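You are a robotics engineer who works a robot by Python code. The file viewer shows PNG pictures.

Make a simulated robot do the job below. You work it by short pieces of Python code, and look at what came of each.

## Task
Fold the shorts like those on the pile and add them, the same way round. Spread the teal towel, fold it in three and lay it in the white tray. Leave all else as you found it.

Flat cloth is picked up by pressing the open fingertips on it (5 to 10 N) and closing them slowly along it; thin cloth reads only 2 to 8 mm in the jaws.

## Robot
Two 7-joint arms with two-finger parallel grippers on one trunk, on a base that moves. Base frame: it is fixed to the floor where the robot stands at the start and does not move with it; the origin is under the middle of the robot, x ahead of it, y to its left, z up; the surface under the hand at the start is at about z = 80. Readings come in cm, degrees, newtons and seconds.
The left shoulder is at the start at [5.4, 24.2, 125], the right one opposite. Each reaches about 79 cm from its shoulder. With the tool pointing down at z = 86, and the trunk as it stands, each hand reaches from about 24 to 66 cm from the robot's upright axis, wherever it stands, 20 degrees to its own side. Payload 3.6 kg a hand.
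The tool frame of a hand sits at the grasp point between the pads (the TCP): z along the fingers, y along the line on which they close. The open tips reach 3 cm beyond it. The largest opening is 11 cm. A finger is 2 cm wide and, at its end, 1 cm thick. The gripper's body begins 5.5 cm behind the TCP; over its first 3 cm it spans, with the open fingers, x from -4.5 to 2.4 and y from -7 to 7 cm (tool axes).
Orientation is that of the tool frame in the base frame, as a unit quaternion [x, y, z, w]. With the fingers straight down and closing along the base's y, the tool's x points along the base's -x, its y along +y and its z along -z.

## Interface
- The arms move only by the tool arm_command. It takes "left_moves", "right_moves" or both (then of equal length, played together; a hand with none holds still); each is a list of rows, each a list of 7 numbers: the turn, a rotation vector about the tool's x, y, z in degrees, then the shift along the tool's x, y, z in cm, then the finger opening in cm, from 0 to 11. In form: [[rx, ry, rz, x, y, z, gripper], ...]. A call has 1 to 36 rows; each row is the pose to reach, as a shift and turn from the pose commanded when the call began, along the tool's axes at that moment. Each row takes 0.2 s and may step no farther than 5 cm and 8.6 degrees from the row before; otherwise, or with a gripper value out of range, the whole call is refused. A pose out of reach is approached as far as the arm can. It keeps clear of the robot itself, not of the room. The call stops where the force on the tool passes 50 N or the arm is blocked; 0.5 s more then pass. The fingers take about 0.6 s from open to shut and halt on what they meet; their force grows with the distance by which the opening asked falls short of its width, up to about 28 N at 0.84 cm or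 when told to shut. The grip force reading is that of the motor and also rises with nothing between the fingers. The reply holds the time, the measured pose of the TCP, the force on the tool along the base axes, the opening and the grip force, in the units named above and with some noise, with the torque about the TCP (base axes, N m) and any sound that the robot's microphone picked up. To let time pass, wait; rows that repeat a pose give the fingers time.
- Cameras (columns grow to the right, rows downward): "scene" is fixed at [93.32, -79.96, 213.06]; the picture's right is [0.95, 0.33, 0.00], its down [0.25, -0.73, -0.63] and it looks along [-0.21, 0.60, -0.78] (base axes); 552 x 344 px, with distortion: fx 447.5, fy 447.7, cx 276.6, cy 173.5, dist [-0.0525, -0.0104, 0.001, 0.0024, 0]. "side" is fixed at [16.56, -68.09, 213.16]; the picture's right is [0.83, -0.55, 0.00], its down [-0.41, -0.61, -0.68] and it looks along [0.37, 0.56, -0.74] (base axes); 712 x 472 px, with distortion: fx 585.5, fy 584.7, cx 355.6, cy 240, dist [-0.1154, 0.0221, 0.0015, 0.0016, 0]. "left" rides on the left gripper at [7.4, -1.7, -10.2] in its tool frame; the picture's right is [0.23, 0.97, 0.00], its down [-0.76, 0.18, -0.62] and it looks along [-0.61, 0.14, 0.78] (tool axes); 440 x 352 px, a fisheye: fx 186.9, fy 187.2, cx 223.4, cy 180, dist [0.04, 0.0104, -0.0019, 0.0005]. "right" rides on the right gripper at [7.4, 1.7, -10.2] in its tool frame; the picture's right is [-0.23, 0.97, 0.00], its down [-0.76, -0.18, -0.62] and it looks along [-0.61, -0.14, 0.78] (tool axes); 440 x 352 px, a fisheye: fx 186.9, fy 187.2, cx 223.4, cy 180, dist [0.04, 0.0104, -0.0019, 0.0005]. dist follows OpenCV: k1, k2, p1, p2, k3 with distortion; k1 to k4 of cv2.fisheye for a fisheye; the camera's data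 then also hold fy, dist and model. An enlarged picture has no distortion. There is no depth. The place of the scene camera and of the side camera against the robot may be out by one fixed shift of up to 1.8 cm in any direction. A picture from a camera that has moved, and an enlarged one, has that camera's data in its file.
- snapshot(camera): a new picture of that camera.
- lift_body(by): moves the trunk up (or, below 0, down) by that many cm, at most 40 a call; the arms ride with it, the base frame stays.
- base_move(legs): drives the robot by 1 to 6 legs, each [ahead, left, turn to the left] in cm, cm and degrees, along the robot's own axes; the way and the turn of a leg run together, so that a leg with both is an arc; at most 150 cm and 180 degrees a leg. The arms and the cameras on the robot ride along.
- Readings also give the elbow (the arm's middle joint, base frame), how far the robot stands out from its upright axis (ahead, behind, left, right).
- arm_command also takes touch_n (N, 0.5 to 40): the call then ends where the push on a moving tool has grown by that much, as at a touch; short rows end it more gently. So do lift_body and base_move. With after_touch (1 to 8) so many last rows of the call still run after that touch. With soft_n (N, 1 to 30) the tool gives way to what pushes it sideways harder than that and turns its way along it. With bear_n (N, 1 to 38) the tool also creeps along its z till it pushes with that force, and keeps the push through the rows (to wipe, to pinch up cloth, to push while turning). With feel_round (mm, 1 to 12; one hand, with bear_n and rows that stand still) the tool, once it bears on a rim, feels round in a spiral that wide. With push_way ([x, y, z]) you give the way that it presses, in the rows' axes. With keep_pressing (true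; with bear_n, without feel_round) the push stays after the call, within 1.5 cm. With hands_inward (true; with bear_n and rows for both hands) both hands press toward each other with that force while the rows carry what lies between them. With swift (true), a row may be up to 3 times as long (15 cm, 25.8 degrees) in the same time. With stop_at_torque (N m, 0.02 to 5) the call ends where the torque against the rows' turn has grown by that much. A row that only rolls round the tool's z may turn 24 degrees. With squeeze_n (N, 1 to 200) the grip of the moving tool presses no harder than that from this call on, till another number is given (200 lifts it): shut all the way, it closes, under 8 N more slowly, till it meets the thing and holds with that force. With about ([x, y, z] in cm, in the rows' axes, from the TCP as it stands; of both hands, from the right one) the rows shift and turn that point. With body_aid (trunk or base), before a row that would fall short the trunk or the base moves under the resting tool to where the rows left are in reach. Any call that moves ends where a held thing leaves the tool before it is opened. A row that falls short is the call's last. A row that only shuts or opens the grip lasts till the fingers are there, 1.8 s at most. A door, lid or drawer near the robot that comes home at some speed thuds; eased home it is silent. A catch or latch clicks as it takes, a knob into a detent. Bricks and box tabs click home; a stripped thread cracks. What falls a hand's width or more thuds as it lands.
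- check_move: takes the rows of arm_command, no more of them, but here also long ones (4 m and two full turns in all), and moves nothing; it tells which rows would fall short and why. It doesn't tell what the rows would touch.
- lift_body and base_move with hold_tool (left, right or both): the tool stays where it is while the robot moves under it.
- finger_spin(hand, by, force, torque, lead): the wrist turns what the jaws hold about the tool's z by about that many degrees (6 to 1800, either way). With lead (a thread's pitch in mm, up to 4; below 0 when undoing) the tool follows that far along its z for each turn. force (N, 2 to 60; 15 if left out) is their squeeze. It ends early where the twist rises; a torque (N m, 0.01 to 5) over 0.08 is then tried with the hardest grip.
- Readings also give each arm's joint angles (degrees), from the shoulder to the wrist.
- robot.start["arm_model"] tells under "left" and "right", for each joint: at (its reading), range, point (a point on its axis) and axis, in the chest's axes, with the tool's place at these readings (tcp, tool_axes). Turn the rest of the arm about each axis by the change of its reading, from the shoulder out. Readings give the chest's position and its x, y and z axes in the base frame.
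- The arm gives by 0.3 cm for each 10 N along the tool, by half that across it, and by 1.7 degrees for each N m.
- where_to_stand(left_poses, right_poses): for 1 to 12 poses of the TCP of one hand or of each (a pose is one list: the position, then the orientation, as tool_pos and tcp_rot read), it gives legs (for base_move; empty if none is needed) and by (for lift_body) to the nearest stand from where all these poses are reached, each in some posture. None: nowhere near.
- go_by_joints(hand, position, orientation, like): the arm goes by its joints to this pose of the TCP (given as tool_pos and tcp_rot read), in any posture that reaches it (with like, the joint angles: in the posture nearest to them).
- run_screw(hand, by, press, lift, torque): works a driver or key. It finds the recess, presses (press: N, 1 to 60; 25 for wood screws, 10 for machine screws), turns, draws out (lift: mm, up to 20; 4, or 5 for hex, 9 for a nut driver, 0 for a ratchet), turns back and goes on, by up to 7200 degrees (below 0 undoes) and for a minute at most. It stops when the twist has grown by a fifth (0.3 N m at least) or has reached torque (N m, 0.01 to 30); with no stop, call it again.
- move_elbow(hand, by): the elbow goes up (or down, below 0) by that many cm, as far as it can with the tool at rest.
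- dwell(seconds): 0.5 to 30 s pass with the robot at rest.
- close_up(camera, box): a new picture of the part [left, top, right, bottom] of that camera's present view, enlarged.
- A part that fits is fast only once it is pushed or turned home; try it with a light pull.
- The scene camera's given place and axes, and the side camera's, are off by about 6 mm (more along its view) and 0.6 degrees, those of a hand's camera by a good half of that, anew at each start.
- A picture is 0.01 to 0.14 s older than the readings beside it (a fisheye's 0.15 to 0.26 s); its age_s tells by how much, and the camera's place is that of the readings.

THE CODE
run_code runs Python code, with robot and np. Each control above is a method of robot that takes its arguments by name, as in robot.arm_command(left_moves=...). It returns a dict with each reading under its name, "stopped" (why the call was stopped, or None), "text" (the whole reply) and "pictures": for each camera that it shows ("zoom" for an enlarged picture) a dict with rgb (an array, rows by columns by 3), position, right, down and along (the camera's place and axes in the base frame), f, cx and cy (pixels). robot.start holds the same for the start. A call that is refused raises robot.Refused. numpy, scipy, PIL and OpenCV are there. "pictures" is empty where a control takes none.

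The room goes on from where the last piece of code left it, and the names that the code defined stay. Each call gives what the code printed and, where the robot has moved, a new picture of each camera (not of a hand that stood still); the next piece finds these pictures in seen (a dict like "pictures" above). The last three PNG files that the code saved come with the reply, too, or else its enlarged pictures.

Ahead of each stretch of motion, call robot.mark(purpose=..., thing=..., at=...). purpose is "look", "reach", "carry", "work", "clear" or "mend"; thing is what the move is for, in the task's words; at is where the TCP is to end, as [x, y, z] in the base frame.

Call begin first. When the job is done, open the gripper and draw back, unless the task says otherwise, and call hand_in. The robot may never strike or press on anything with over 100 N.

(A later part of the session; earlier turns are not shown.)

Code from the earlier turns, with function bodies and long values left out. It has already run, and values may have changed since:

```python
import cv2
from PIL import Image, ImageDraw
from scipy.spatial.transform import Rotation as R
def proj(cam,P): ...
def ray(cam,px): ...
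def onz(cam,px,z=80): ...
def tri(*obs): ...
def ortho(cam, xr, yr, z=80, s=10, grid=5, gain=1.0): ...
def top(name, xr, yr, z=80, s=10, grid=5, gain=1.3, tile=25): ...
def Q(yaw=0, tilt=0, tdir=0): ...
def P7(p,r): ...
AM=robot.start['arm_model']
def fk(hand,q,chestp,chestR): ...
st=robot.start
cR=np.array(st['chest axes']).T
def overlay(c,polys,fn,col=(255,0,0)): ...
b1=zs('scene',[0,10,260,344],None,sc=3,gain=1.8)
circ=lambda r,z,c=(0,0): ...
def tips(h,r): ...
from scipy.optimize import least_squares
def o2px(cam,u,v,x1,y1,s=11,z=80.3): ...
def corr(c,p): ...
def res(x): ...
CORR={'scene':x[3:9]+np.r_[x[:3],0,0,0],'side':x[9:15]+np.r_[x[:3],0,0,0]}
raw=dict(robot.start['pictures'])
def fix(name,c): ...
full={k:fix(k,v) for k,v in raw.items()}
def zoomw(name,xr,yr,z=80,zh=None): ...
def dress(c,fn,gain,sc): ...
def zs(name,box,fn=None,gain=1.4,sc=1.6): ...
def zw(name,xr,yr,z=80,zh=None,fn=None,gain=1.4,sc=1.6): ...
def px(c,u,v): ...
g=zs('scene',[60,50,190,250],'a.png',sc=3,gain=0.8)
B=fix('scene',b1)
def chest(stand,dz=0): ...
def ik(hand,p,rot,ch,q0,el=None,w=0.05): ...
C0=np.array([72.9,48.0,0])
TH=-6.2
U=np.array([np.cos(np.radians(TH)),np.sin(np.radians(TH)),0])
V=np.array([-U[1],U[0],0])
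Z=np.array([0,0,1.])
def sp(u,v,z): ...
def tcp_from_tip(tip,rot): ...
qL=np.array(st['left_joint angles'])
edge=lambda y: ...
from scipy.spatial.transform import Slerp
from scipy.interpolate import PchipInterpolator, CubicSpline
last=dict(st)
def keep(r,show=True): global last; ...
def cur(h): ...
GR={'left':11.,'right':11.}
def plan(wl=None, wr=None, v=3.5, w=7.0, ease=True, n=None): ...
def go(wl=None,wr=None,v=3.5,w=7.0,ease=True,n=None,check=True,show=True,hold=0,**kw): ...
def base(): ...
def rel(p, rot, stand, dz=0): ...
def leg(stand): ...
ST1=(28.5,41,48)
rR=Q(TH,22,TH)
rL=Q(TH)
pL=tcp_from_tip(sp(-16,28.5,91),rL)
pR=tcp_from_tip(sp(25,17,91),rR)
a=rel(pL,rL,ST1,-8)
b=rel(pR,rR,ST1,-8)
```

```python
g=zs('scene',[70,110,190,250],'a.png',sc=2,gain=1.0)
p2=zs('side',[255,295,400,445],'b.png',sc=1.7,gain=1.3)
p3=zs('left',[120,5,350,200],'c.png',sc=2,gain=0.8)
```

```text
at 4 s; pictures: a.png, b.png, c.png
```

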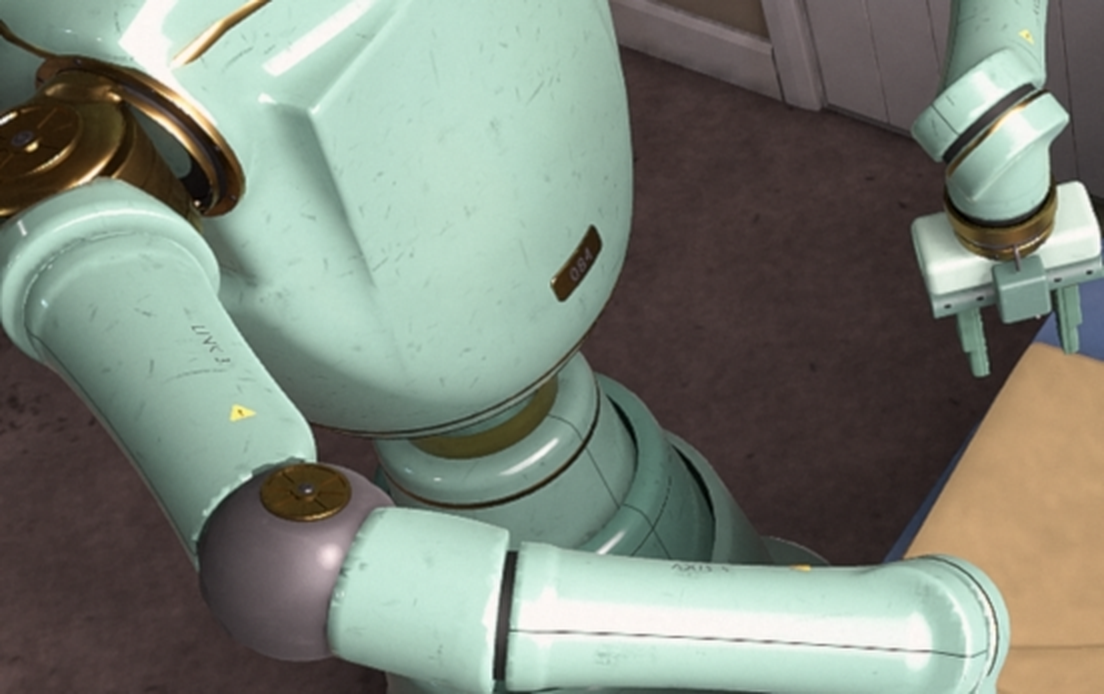

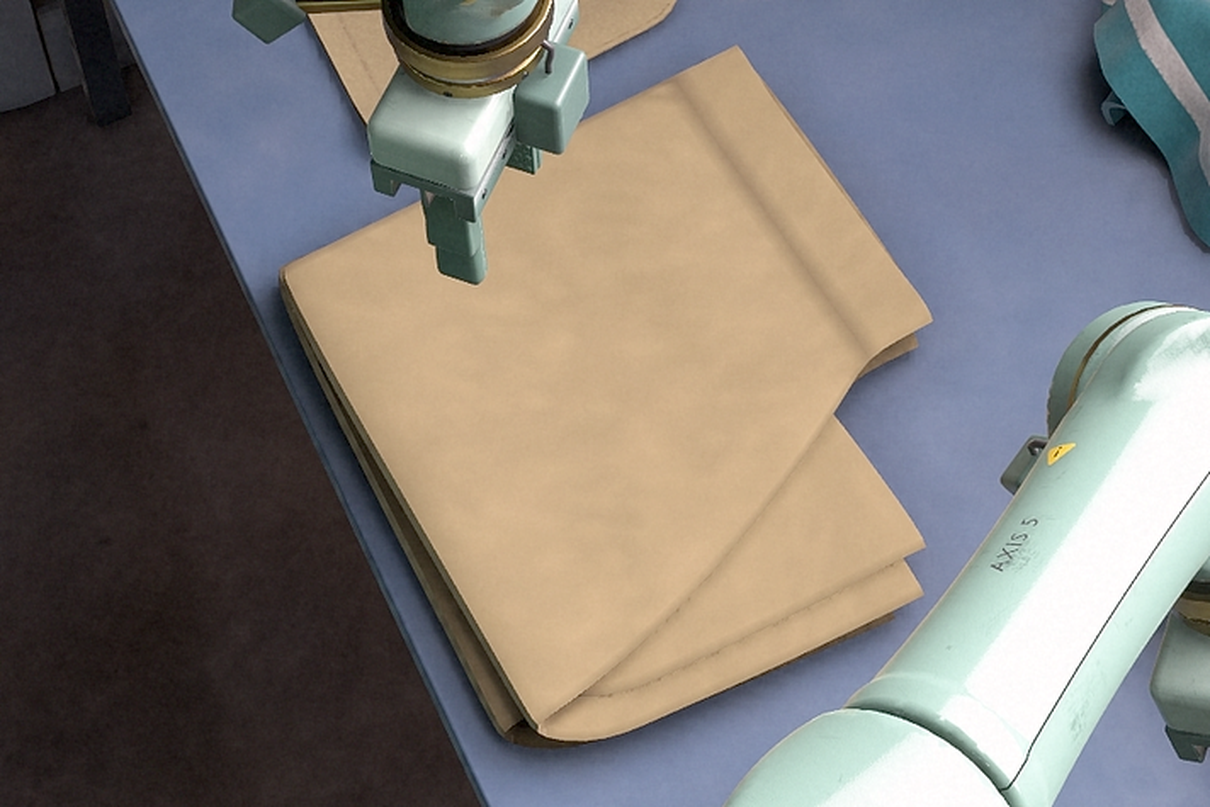

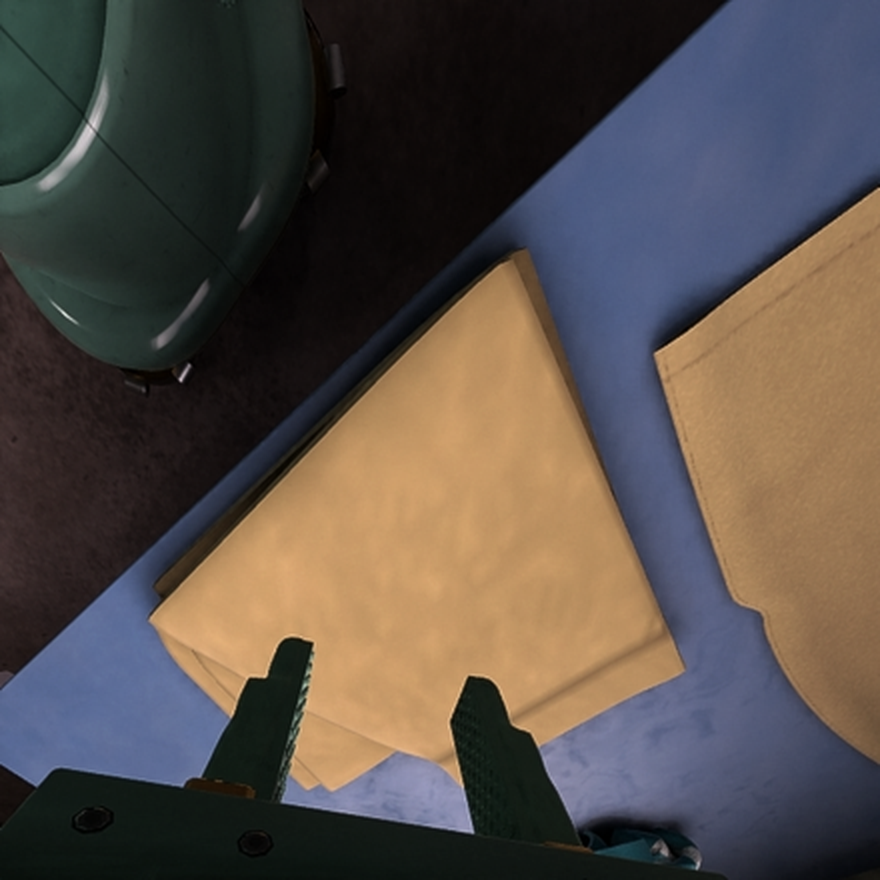

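```python
for uv in [(578,265),(545,385),(585,440)]:
    c,p=px(g,*uv); d=ray(c,p); print(uv,(c['position']+d*(0.25-c['position'][1])/d[1]).round(1))
PILE={}
for n,a,b in [('crease L',(285,268),(510,262)),('crease R',(540,728),(152,620)),('waist L',(737,46),(685,672))]:
    PILE[n],e=tri(px(p2,*a),px(p3,*b)); print(n,PILE[n].round(1),np.round(e,2))
def arc(stand):
    a,l,t=leg(stand); th=np.radians(t)
    k=(th/2)/np.sin(th/2) if abs(th)>1e-6 else 1
    d=k*R.from_euler('z',-th/2).apply([a,l,0]); return [float(d[0]),float(d[1]),float(t)]
robot.mark(purpose='reach',thing='shorts, left hem corner and left waist corner',at=pL.tolist())
keep(robot.lift_body(by=-7))
l=np.array(arc(ST1))*0.55; print(l)
keep(robot.base_move(legs=[l.tolist()]))
print(last['chest axes'])
```

```text
(578, 265) [15.   0.2 96.6]
(545, 385) [ 7.4  0.2 79.5]
(585, 440) [ 9.1  0.2 73. ]
crease L [43.1 14.2 82.4] [0.01 0.01]
crease R [ 41.5 -13.2  82. ] [0.02 0.02]
waist L [69.4 13.3 82.5] [0.09 0.09]
t 5.2 stopped: None base [0.13, 0.25, -0.1] chest [5.49, 0.01, 118.07]
  left [48.72, 1.51, 95.1] F [-1.1, 1.3, 1.2] open 5.07 gf 0.0 elb [38.4, 28.48, 115.71] q [95.2, 13.3, -92.0, 88.2, 119.8, -105.6, 54.5]
  right [62.58, -37.62, 94.96] F [-0.8, 0.4, -0.1] open 5.1 gf 0.1 elb [32.69, -42.49, 120.59] q [108.3, 40.6, -117.2, 72.8, -123.9, 84.1, -114.0]
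[24.05843756 14.57289404 26.455     ]
t 9.1 stopped: None base [20.17, 19.95, 27.4] chest [24.73, 22.52, 118.04]
  left [62.47, 43.64, 94.97] F [-1.6, 0.3, 0.9] open 5.07 gf 0.1 elb [40.88, 62.8, 115.72] q [95.1, 13.2, -91.9, 88.0, 119.8, -105.6, 54.4]
  right [92.72, 15.24, 94.84] F [-0.5, -0.1, 0.0] open 5.1 gf 0.0 elb [68.4, -2.81, 120.62] q [108.2, 40.5, -117.2, 72.6, -123.8, 84.1, -114.1]
[[0.8784, 0.4525, -0.1538], [-0.458, 0.8889, -0.0003], [0.1366, 0.0707, 0.9881]]
at 9 s; pictures: scene, right, left, side
```

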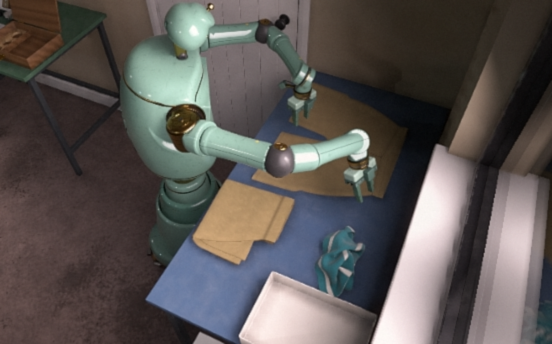

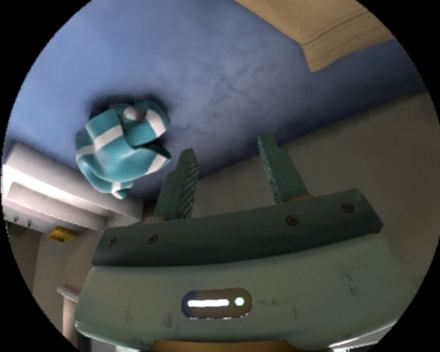

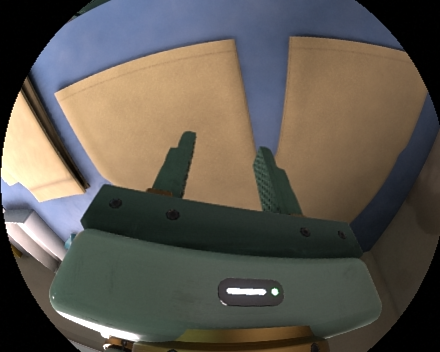

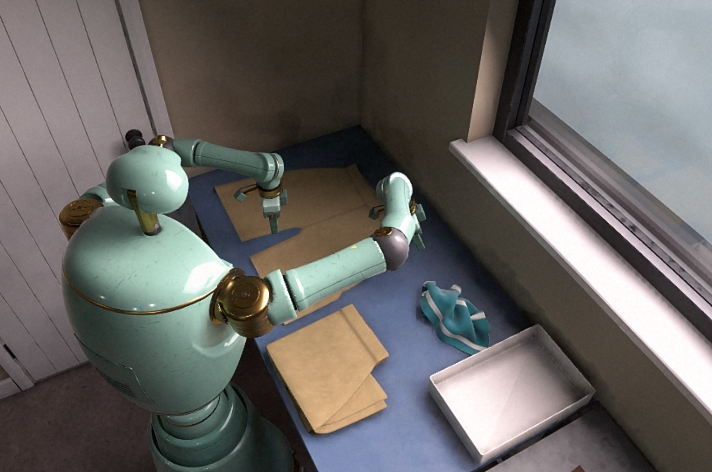

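```python
tw_far=zs('right',[60,85,190,210],'a.png',sc=2,gain=1.3)
b=base(); Rz=R.from_euler('z',-b[2],degrees=True)
CHP=Rz.apply(np.array(last['chest position'])-[b[0],b[1],0]); CHR=Rz.as_matrix()@np.array(last['chest axes']).T
def chest(stand):
    x,y,h=stand; Rz=R.from_euler('z',h,degrees=True).as_matrix()
    return np.array([x,y,0])+Rz@CHP, Rz@CHR
qL=np.array(last['left_joint angles']); qR=np.array(last['right_joint angles'])
def tip2(u,v,z,r): return tcp_from_tip(sp(u,v,z),r)
def QQ(yaw,tu=0,tv=0):
    return R.from_rotvec(U*np.radians(tv))*Q(yaw,tu,TH)
print(QQ(TH,0,30).as_matrix()[:,2])
def reach(h,p,r,ch):
    return round(float(np.linalg.norm(p-19*r.as_matrix()[:,2]-(ch[0]+ch[1]@np.array(AM[h]['point'][1])))),1)
def torob(p,stand): return R.from_euler('z',-stand[2],degrees=True).apply(np.array(p)-[stand[0],stand[1],0]).round(1)
for s1 in [(27.5,38,50),(27.5,39,48),(27.5,37,52),(27.5,40,50)]:
    ch=chest(s1); r=QQ(TH,22); q,e,pts=ik('left',sp(-16,29.3,83),Q(TH),ch,qL)
    print(s1,'R',reach('right',tip2(26,17.5,80.5,r),r,ch),'L',reach('left',sp(-16,29.3,83),Q(TH),ch),pts[3].round(0),'ride elbow',fk('left',qL,*ch)[2][3].round(1))
    for sh in (36,40):
        s2=(s1[0]-sh*V[0]-1,s1[1]-sh*V[1],s1[2]); ch=chest(s2); r=QQ(TH,22,30); rl=QQ(TH,0,28); pl=tip2(-16,-27,82,rl)
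        q,e,pts=ik('left',pl,rl,ch,qL)
        print('   end',np.round(s2,1),'R',reach('right',tip2(26,-15,82,r),r,ch),'L',q.round(0),round(e,2),'wrist',torob(pts[5],s2),'elb',torob(pts[3],s2),'cam',torob(pl+rl.apply([7.4,-1.7,-10.2]),s2))
```

```text
[ 0.05399968  0.49707548 -0.8660254 ]
(27.5, 38, 50) R 57.5 L 53.1 [ 32.  83. 109.] ride elbow [ 30.2  85.6 115.7]
   end [22.6  2.2 50. ] R 54.3 L [  80.  -20. -107.   84.  101. -126.   97.] 0.0 wrist [ 27.5 -16.6 101.4] elb [ 33.7  11.  107.8] cam [25.6 -8.9 92.9]
   end [22.2 -1.8 50. ] R 56.8 L [  89.  -18. -113.   85.  101. -112.   89.] 0.0 wrist [ 30.8 -14.3 101.4] elb [ 35.5  12.2 111.9] cam [28.9 -6.7 92.9]
(27.5, 39, 48) R 57.7 L 51.9 [ 32.  84. 108.] ride elbow [ 31.8  86.5 115.7]
   end [22.6  3.2 48. ] R 54.5 L [  82.  -20. -108.   85.  103. -125.  100.] 0.0 wrist [ 27.3 -16.3 101.4] elb [ 34.   11.  108.5] cam [25.1 -8.7 92.9]
   end [22.2 -0.8 48. ] R 57.0 L [  90.  -17. -114.   87.  102. -112.   92.] 0.0 wrist [ 30.5 -13.9 101.4] elb [ 35.7  12.4 112.2] cam [28.3 -6.4 92.9]
(27.5, 37, 52) R 57.4 L 54.3 [ 32.  81. 109.] ride elbow [ 28.5  84.7 115.7]
   end [22.6  1.2 52. ] R 54.1 L [  78.  -20. -105.   83.   98. -128.   94.] 0.0 wrist [ 27.7 -16.9 101.4] elb [ 33.4  10.9 106.9] cam [26.  -9.2 92.9]
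   end [22.2 -2.8 52. ] R 56.7 L [  89.  -18. -112.   84.  100. -111.   86.] 0.0 wrist [ 31.1 -14.8 101.4] elb [ 35.3  12.  111.6] cam [29.4 -7.1 92.9]
(27.5, 40, 50) R 56.3 L 52.3 [ 32.  84. 108.] ride elbow [ 30.2  87.6 115.7]
   end [22.6  4.2 50. ] R 53.2 L [  62.  -20.  -93.   83.   97. -152.  104.] 0.02 wrist [ 25.9 -17.8 101.4] elb [ 29.8  10.9 100.7] cam [ 24.  -10.2  92.9]
   end [22.2  0.2 50. ] R 55.7 L [  88.  -20. -112.   84.  102. -115.   92.] 0.0 wrist [ 29.3 -15.6 101.4] elb [ 34.8  11.1 111.2] cam [27.3 -8.  92.9]
at 9 s; pictures: a.png
```

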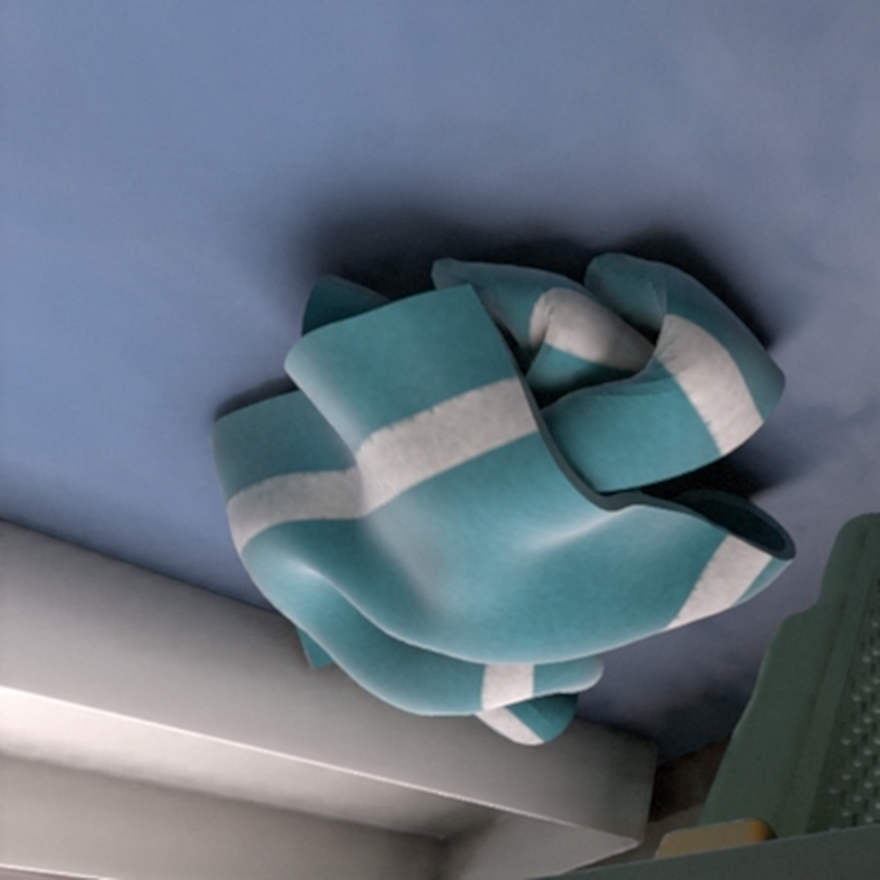

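```python
ST1=(27.5,38,50)
keep(robot.base_move(legs=[arc(ST1)]))
a=ortho(robot.snapshot(camera='left')['pictures']['left'],(48,75),(62,92),s=20,z=80.4,gain=1.3); b=ortho(robot.snapshot(camera='right')['pictures']['right'],(85,112),(45,75),s=20,z=80.8,gain=1.5)
im=Image.new('RGB',(a.width*2,a.height)); im.paste(a,(0,0)); im.paste(b,(a.width,0)); im.save('c.png')
```

```text
t 12.3 stopped: None base [27.31, 37.64, 49.8] chest [30.85, 42.14, 118.06]
  left [57.61, 76.12, 95.01] F [-1.5, 0.0, 1.4] open 5.07 gf 0.0 elb [30.31, 85.71, 115.7] q [95.1, 13.2, -91.9, 88.0, 119.8, -105.6, 54.4]
  right [96.42, 61.5, 94.85] F [-0.1, -0.6, 0.2] open 5.1 gf 0.1 elb [80.82, 35.61, 120.61] q [108.2, 40.5, -117.2, 72.7, -123.8, 84.1, -114.1]
at 12 s; pictures: scene, right, left, side, c.png
```

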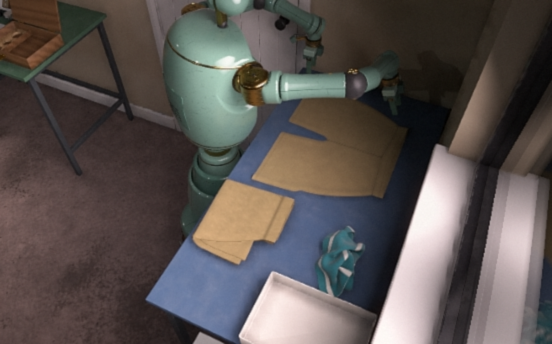

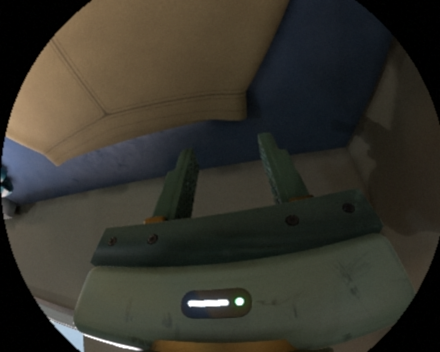

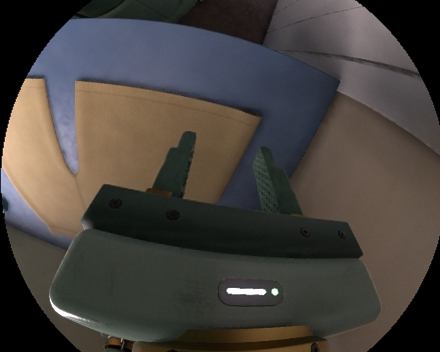

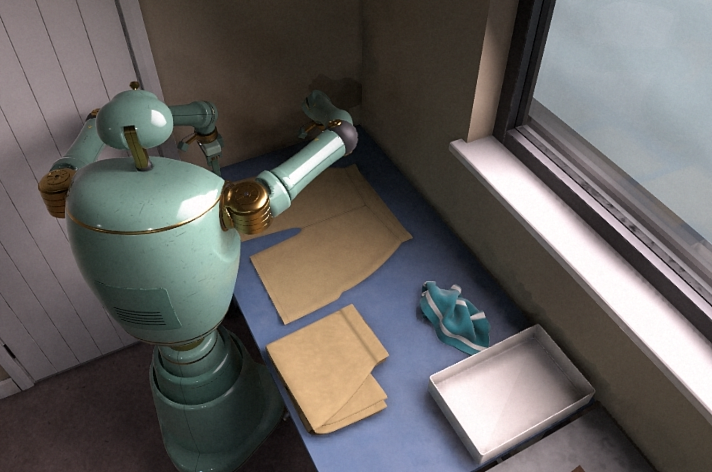

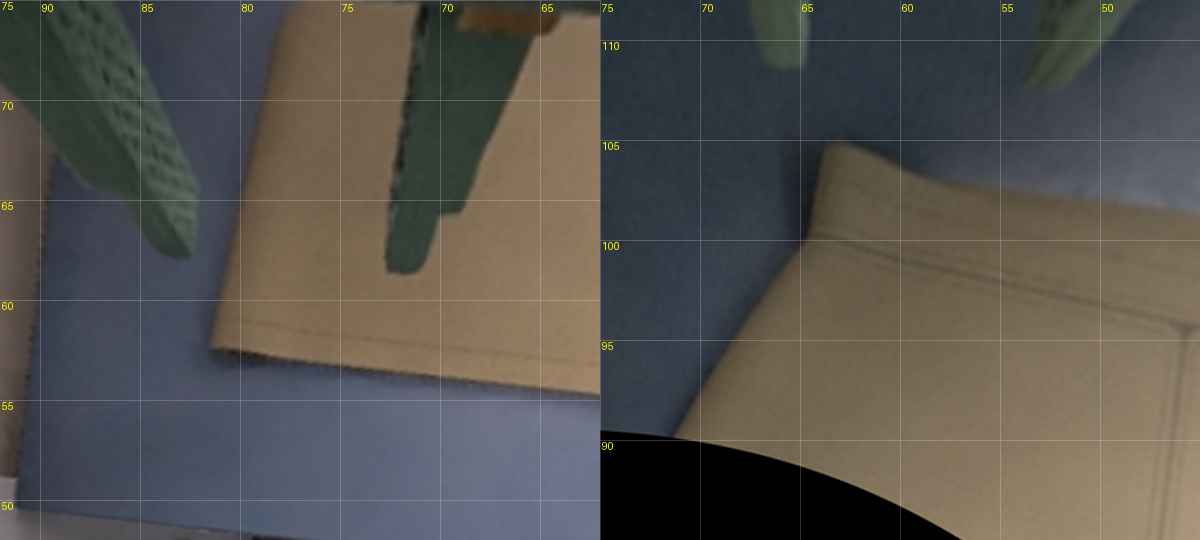

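```python
rL=Q(TH); rR=QQ(TH,20)
pL=tip2(-16.2,31.3-2.7,81.4,rL); pR=tip2(25.8,19.5-2.7,81.9,rR)
robot.mark(purpose='reach',thing='shorts, left hem corner and left waist corner',at=pL.tolist())
r=go([(pL+[0,0,4],rL,4.2),(pL,rL,4)],[(pR+[0,0,4],rR,4.2),(pR,rR,4)],v=2.5)
if r:
    rows=[[0,0,0,0,0,0,4]]*7
    keep(robot.arm_command(left_moves=rows,right_moves=rows,bear_n=7))
```

```text
t 15.0 stopped: None base [27.3, 37.63, 49.8] chest [30.85, 42.19, 118.06]
  left [59.83, 78.25, 84.47] F [-1.5, -0.6, 1.2] open 3.94 gf 0.1 elb [31.79, 83.11, 108.81] q [82.4, 8.1, -92.2, 72.1, 105.4, -97.1, 38.8]
  right [99.31, 62.07, 84.66] F [-0.6, -0.4, 0.2] open 4.11 gf 0.1 elb [79.39, 39.49, 113.6] q [92.6, 32.8, -113.4, 50.9, -118.4, 72.3, -118.1]
   ["left joints allow a turn about the tool's z of: [210.0, -160.0]", "right joints allow a turn about the tool's z of: [300.0, -50.0]"]
t 17.2 stopped: None base [27.3, 37.63, 49.8] chest [30.8, 42.18, 118.06]
  left [59.8, 78.2, 83.53] F [-1.5, -0.5, 1.3] open 3.94 gf 0.2 elb [31.89, 82.9, 108.3] q [81.4, 7.7, -92.3, 71.0, 104.2, -96.2, 38.0]
  right [99.76, 62.02, 83.45] F [-1.6, 0.3, 3.8] open 3.98 gf 0.0 elb [78.92, 40.19, 112.59] q [90.5, 31.2, -112.7, 46.5, -117.3, 70.9, -120.0]
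   ["left joints allow a turn about the tool's z of: [210.0, -140.0]", "right joints allow a turn about the tool's z of: [310.0, -50.0]"]
at 17 s; pictures: scene, right, left, side
```

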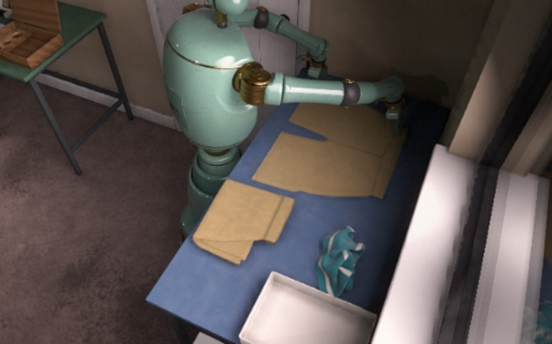

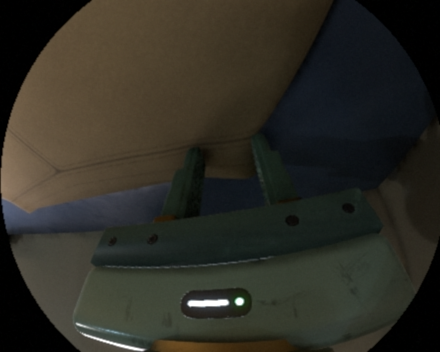

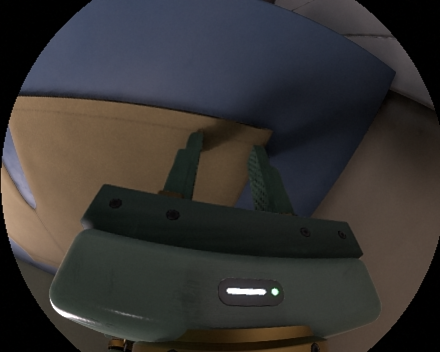

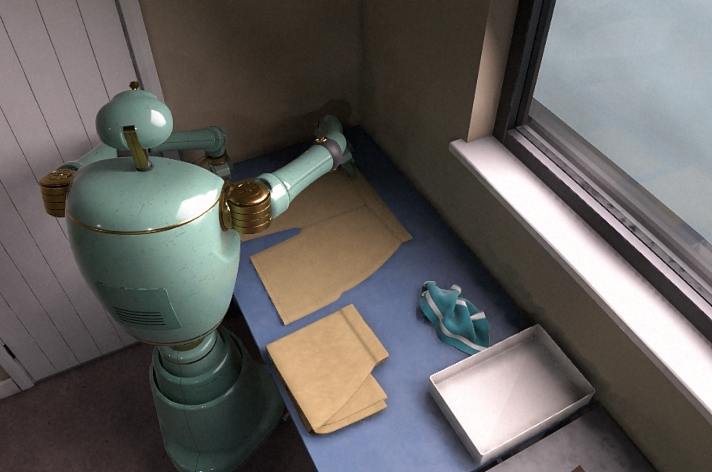

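```python
rows=[[0,0,0,0,0,0,4]]*6
keep(robot.arm_command(left_moves=rows,right_moves=rows,bear_n=7.5))
if last['left_force'][2]>5.5 and last['right_force'][2]>5:
    n=10
    rows=[[0,0,0,0,-1.6*min(1,(i+1)/n),0,max(0,4*(1-(i+1)/n))] for i in range(n+3)]
    keep(robot.arm_command(left_moves=rows,right_moves=rows,bear_n=7.5)); GR.update(left=0,right=0)
else: GR.update(left=4,right=4)
def hands(fn='c.png',box=[150,90,310,220],gain=1.5):
    a=zs('left',box,None,gain,1.5)['im']; b=zs('right',box,None,gain,1.5)['im']
    im=Image.new('RGB',(a.width+b.width,a.height)); im.paste(a,(0,0)); im.paste(b,(a.width,0)); im.save(fn)
hands()
```

```text
t 18.6 stopped: None base [27.3, 37.63, 49.8] chest [30.75, 42.14, 118.05]
  left [59.8, 78.22, 83.4] F [-2.6, -0.1, 7.2] open 3.94 gf 0.1 elb [31.9, 82.79, 108.11] q [81.1, 7.6, -92.3, 70.6, 104.0, -95.9, 37.6]
  right [99.8, 62.02, 83.43] F [-2.4, 0.1, 6.7] open 3.98 gf 0.0 elb [78.8, 40.4, 112.5] q [90.2, 30.9, -112.5, 45.6, -117.0, 70.9, -120.5]
   ["left joints allow a turn about the tool's z of: [210.0, -140.0]", "right joints allow a turn about the tool's z of: [310.0, -50.0]"]
t 21.4 stopped: None base [27.3, 37.63, 49.8] chest [30.77, 42.17, 118.04]
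  left [59.68, 76.66, 83.41] F [-0.8, 1.3, 6.9] open 0.27 gf 6.2 elb [31.9, 82.7, 108.11] q [81.1, 7.5, -92.9, 73.5, 103.5, -96.0, 40.7]
  right [99.65, 60.62, 83.45] F [-1.7, 1.7, 7.0] open 0.85 gf 27.8 elb [79.7, 38.51, 113.08] q [91.3, 34.6, -113.3, 51.6, -118.4, 70.4, -117.9]
   ["left joints allow a turn about the tool's z of: [210.0, -150.0]", "right joints allow a turn about the tool's z of: [300.0, -50.0]"]
at 21 s; pictures: scene, right, left, side, c.png
```

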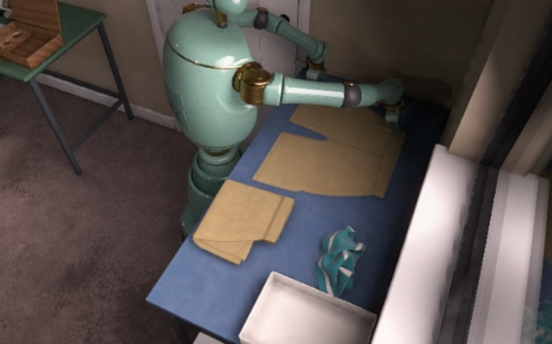

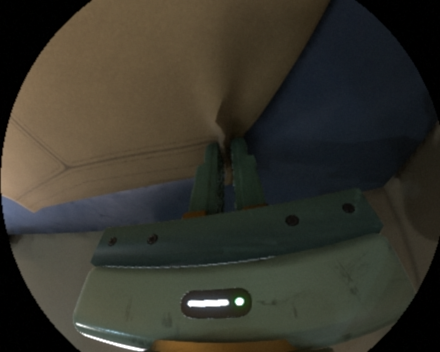

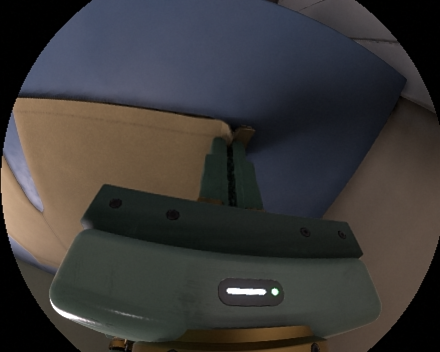

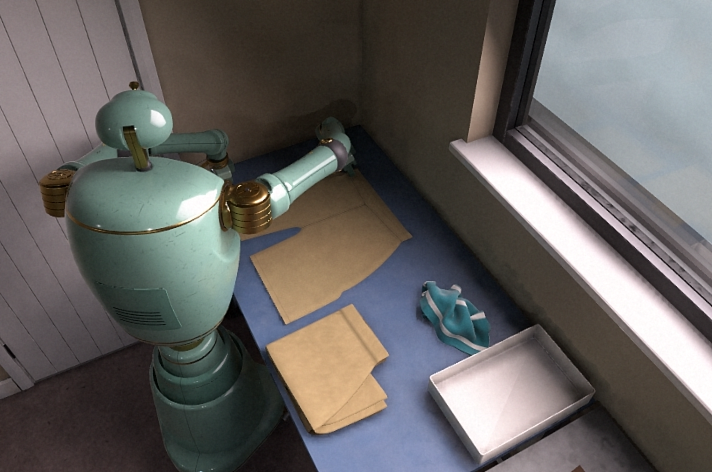

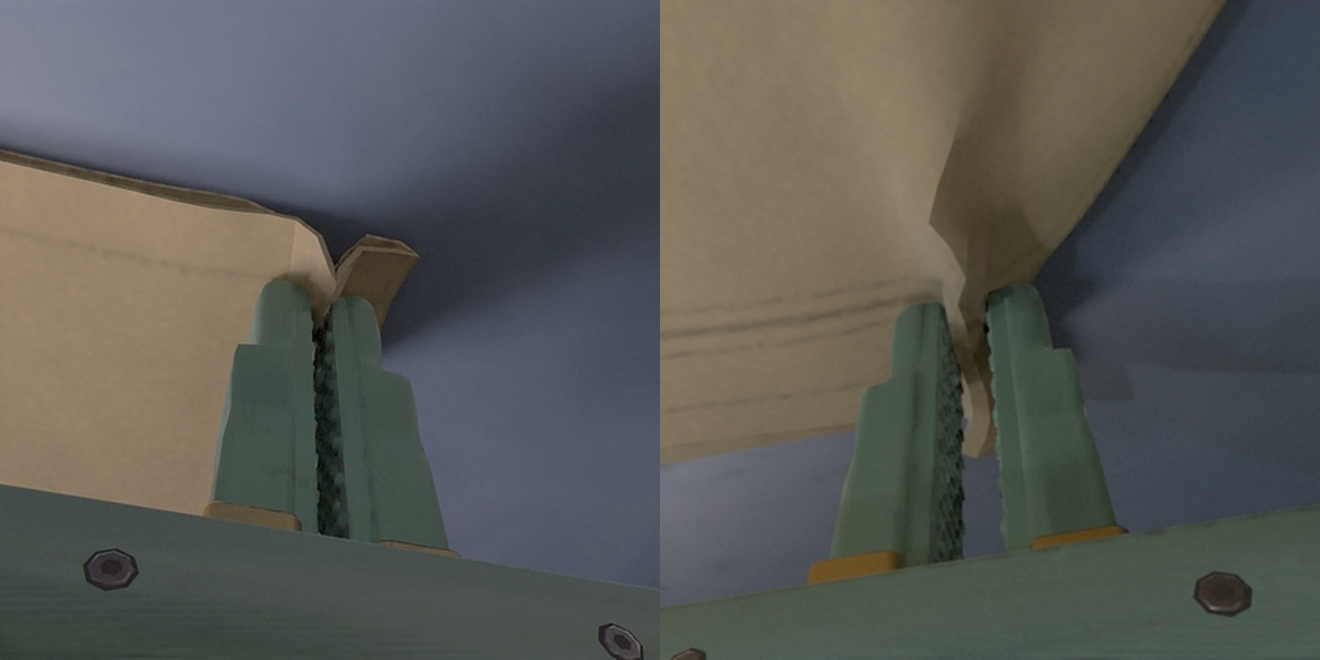

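```python
def uvz(p): d=np.array(p)-C0; return np.array([d@U,d@V,d[2]]).round(2)
def tipnow(h): p,r=cur(h); return p+3*r.as_matrix()[:,2]
print(uvz(tipnow('left')),uvz(tipnow('right')))
def wp(u,v,z,tu,tv,g=0): r=QQ(TH,tu,tv); return (tip2(u,v,z,r),r,g)
wl=[wp(-16.1,26.3,84.5,0,0),wp(-15.8,22,94.5,0,10),wp(-15.4,14,102.3,0,22)]
wr=[wp(26.2,15,82.8,20,2),wp(26,13.8,86.3,20,15),wp(25.8,12,89.3,20,30)]
robot.mark(purpose='work',thing='shorts: fold the left half over the right',at=wl[-1][0].tolist())
go(wl,wr,v=2.2)
hands(box=[110,40,350,230])
```

```text
[-16.23  27.06  80.41] [26.25 15.44 80.63]
t 25.3 stopped: None base [27.3, 37.63, 49.8] chest [30.86, 42.16, 118.04]
  left [59.07, 62.35, 104.78] F [-1.4, -1.2, -0.2] open 0.27 gf 6.3 elb [38.4, 75.6, 127.8] q [119.0, -10.3, -98.1, 94.2, 132.0, -114.3, 83.9]
  right [98.7, 55.67, 91.32] F [-0.9, -0.4, -0.5] open 0.82 gf 27.7 elb [81.21, 21.9, 116.0] q [94.8, 66.1, -104.6, 90.6, -128.4, 48.8, -92.8]
   ["left joints allow a turn about the tool's z of: [290.0, -120.0]", "right joints allow a turn about the tool's z of: [300.0, -90.0]"]
at 25 s; pictures: scene, right, left, side, c.png
```

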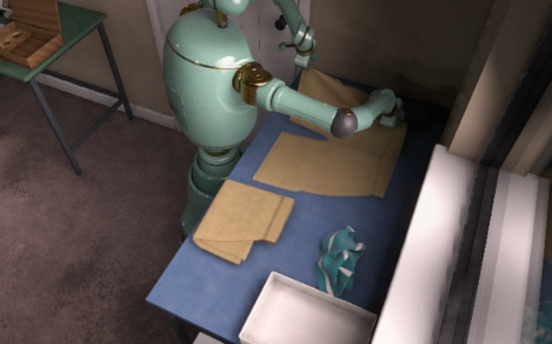

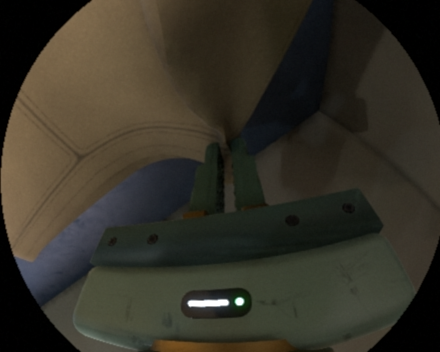

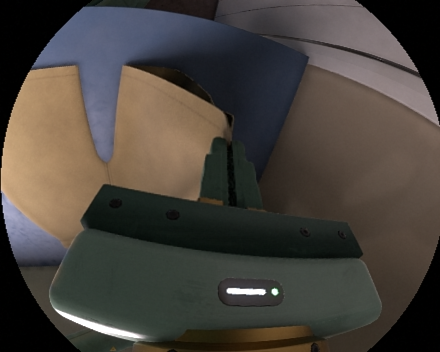

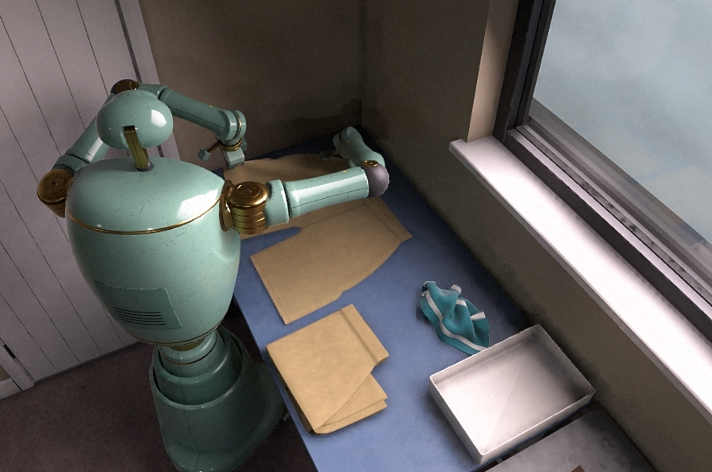

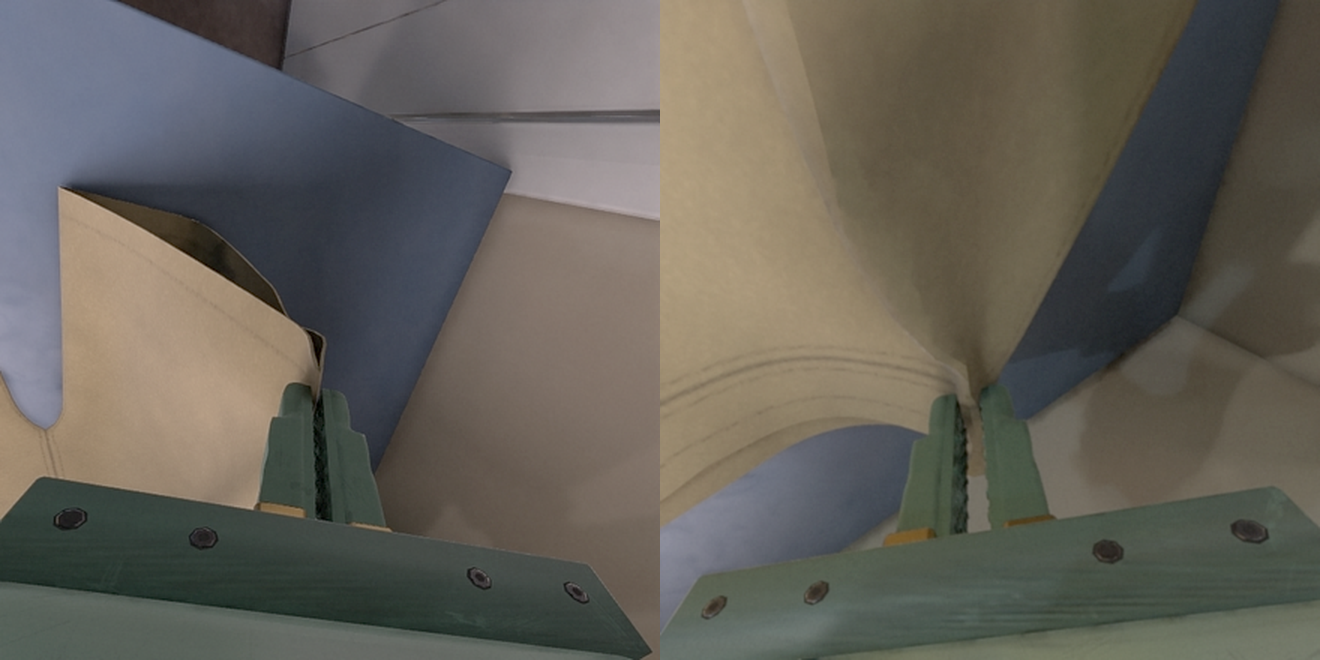

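```python
def slide(d,**kw):
    b=base(); l=R.from_euler('z',-b[2],degrees=True).apply([d[0],d[1],0])
    return keep(robot.base_move(legs=[[float(l[0]),float(l[1]),0.]],**kw))
robot.mark(purpose='work',thing='shorts: fold the left half over the right',at=(cur('left')[0]-24*V).tolist())
r=slide(-15*V-1.0*U,hold_tool='both')
print(uvz(tipnow('left')),uvz(tipnow('right')))
if not r['stopped']:
    slide(-23.5*V)
    print(uvz(tipnow('left')),uvz(tipnow('right')))
hands(box=[60,20,380,250])
```

```text
t 29.1 stopped: None base [24.26, 23.24, 49.7] chest [28.15, 27.26, 118.04]
  left [58.92, 62.29, 104.77] F [-1.5, -1.0, 0.0] open 0.27 gf 6.4 elb [31.7, 67.01, 123.9] q [110.6, 3.0, -96.2, 83.6, 121.0, -116.4, 62.4]
  right [98.66, 55.55, 91.31] F [-0.7, -0.3, -0.1] open 0.82 gf 27.0 elb [77.39, 23.01, 114.01] q [91.8, 36.3, -100.1, 53.1, -115.4, 49.5, -105.9]
[-15.44  13.82 101.99] [25.83 11.68 88.86]
t 31.5 stopped: None base [21.71, -0.97, 49.7] chest [25.32, 3.44, 118.07]
  left [56.12, 38.44, 104.77] F [-1.6, -0.8, 0.2] open 0.27 gf 6.1 elb [28.89, 43.21, 123.9] q [110.6, 2.9, -96.2, 83.6, 121.0, -116.4, 62.4]
  right [95.84, 31.71, 91.33] F [-0.5, -0.3, -0.1] open 0.82 gf 27.4 elb [74.48, -0.8, 113.99] q [91.8, 36.4, -100.1, 53.1, -115.4, 49.5, -105.9]
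[-15.65 -10.19 101.99] [ 25.6  -12.32  88.89]
at 32 s; pictures: scene, right, left, side, c.png
```

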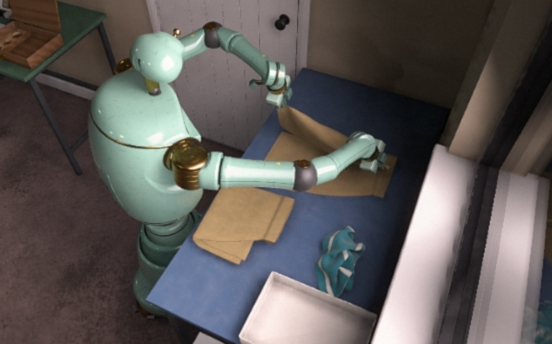

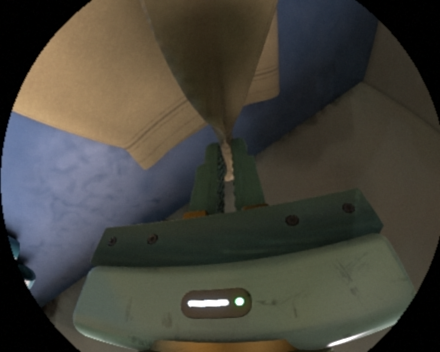

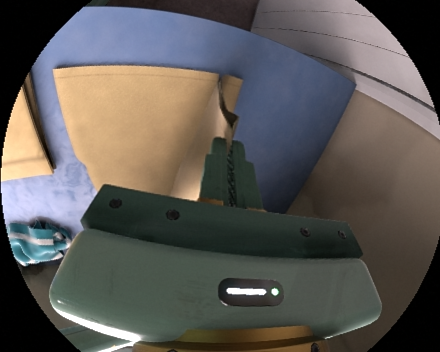

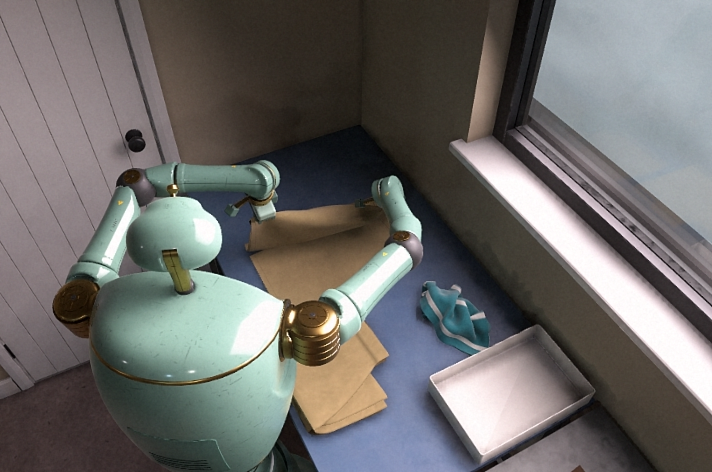

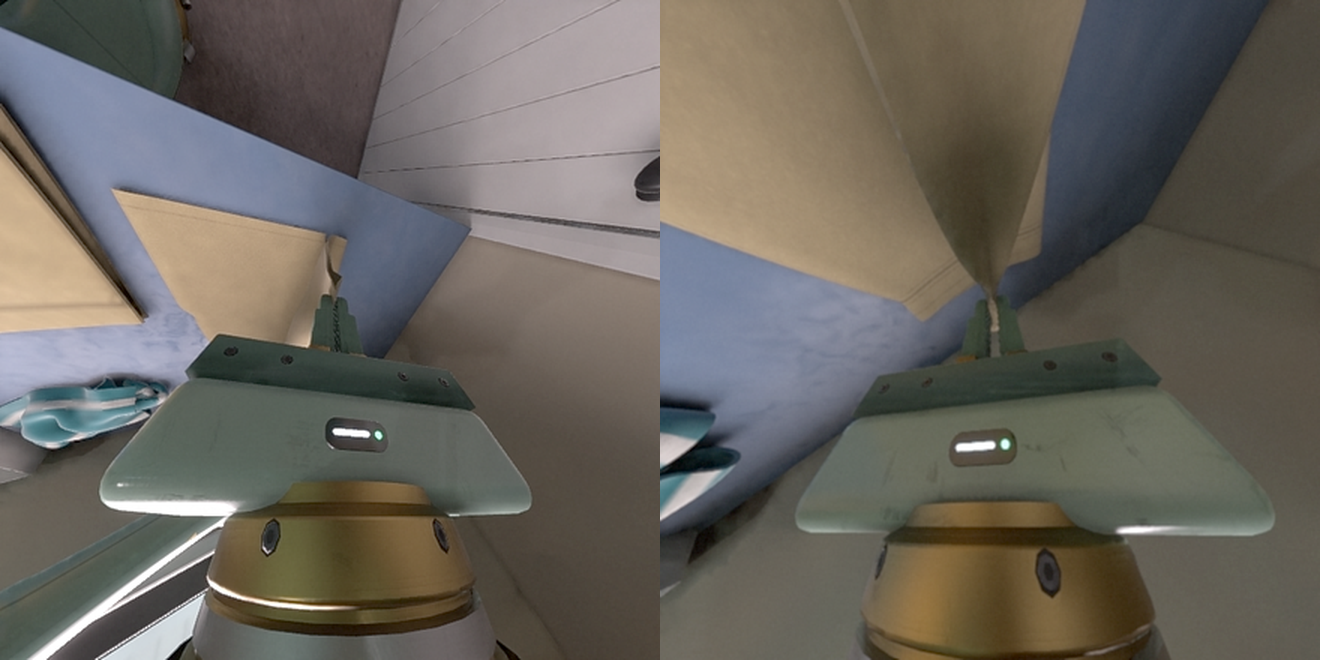

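```python
hands(box=[170,50,300,200])
zs('side',[235,165,425,290],'a.png',sc=2,gain=1.5)
zs('scene',[255,90,415,205],'b.png',sc=2.4,gain=1.5);
```

```text
at 32 s; pictures: c.png, a.png, b.png
```

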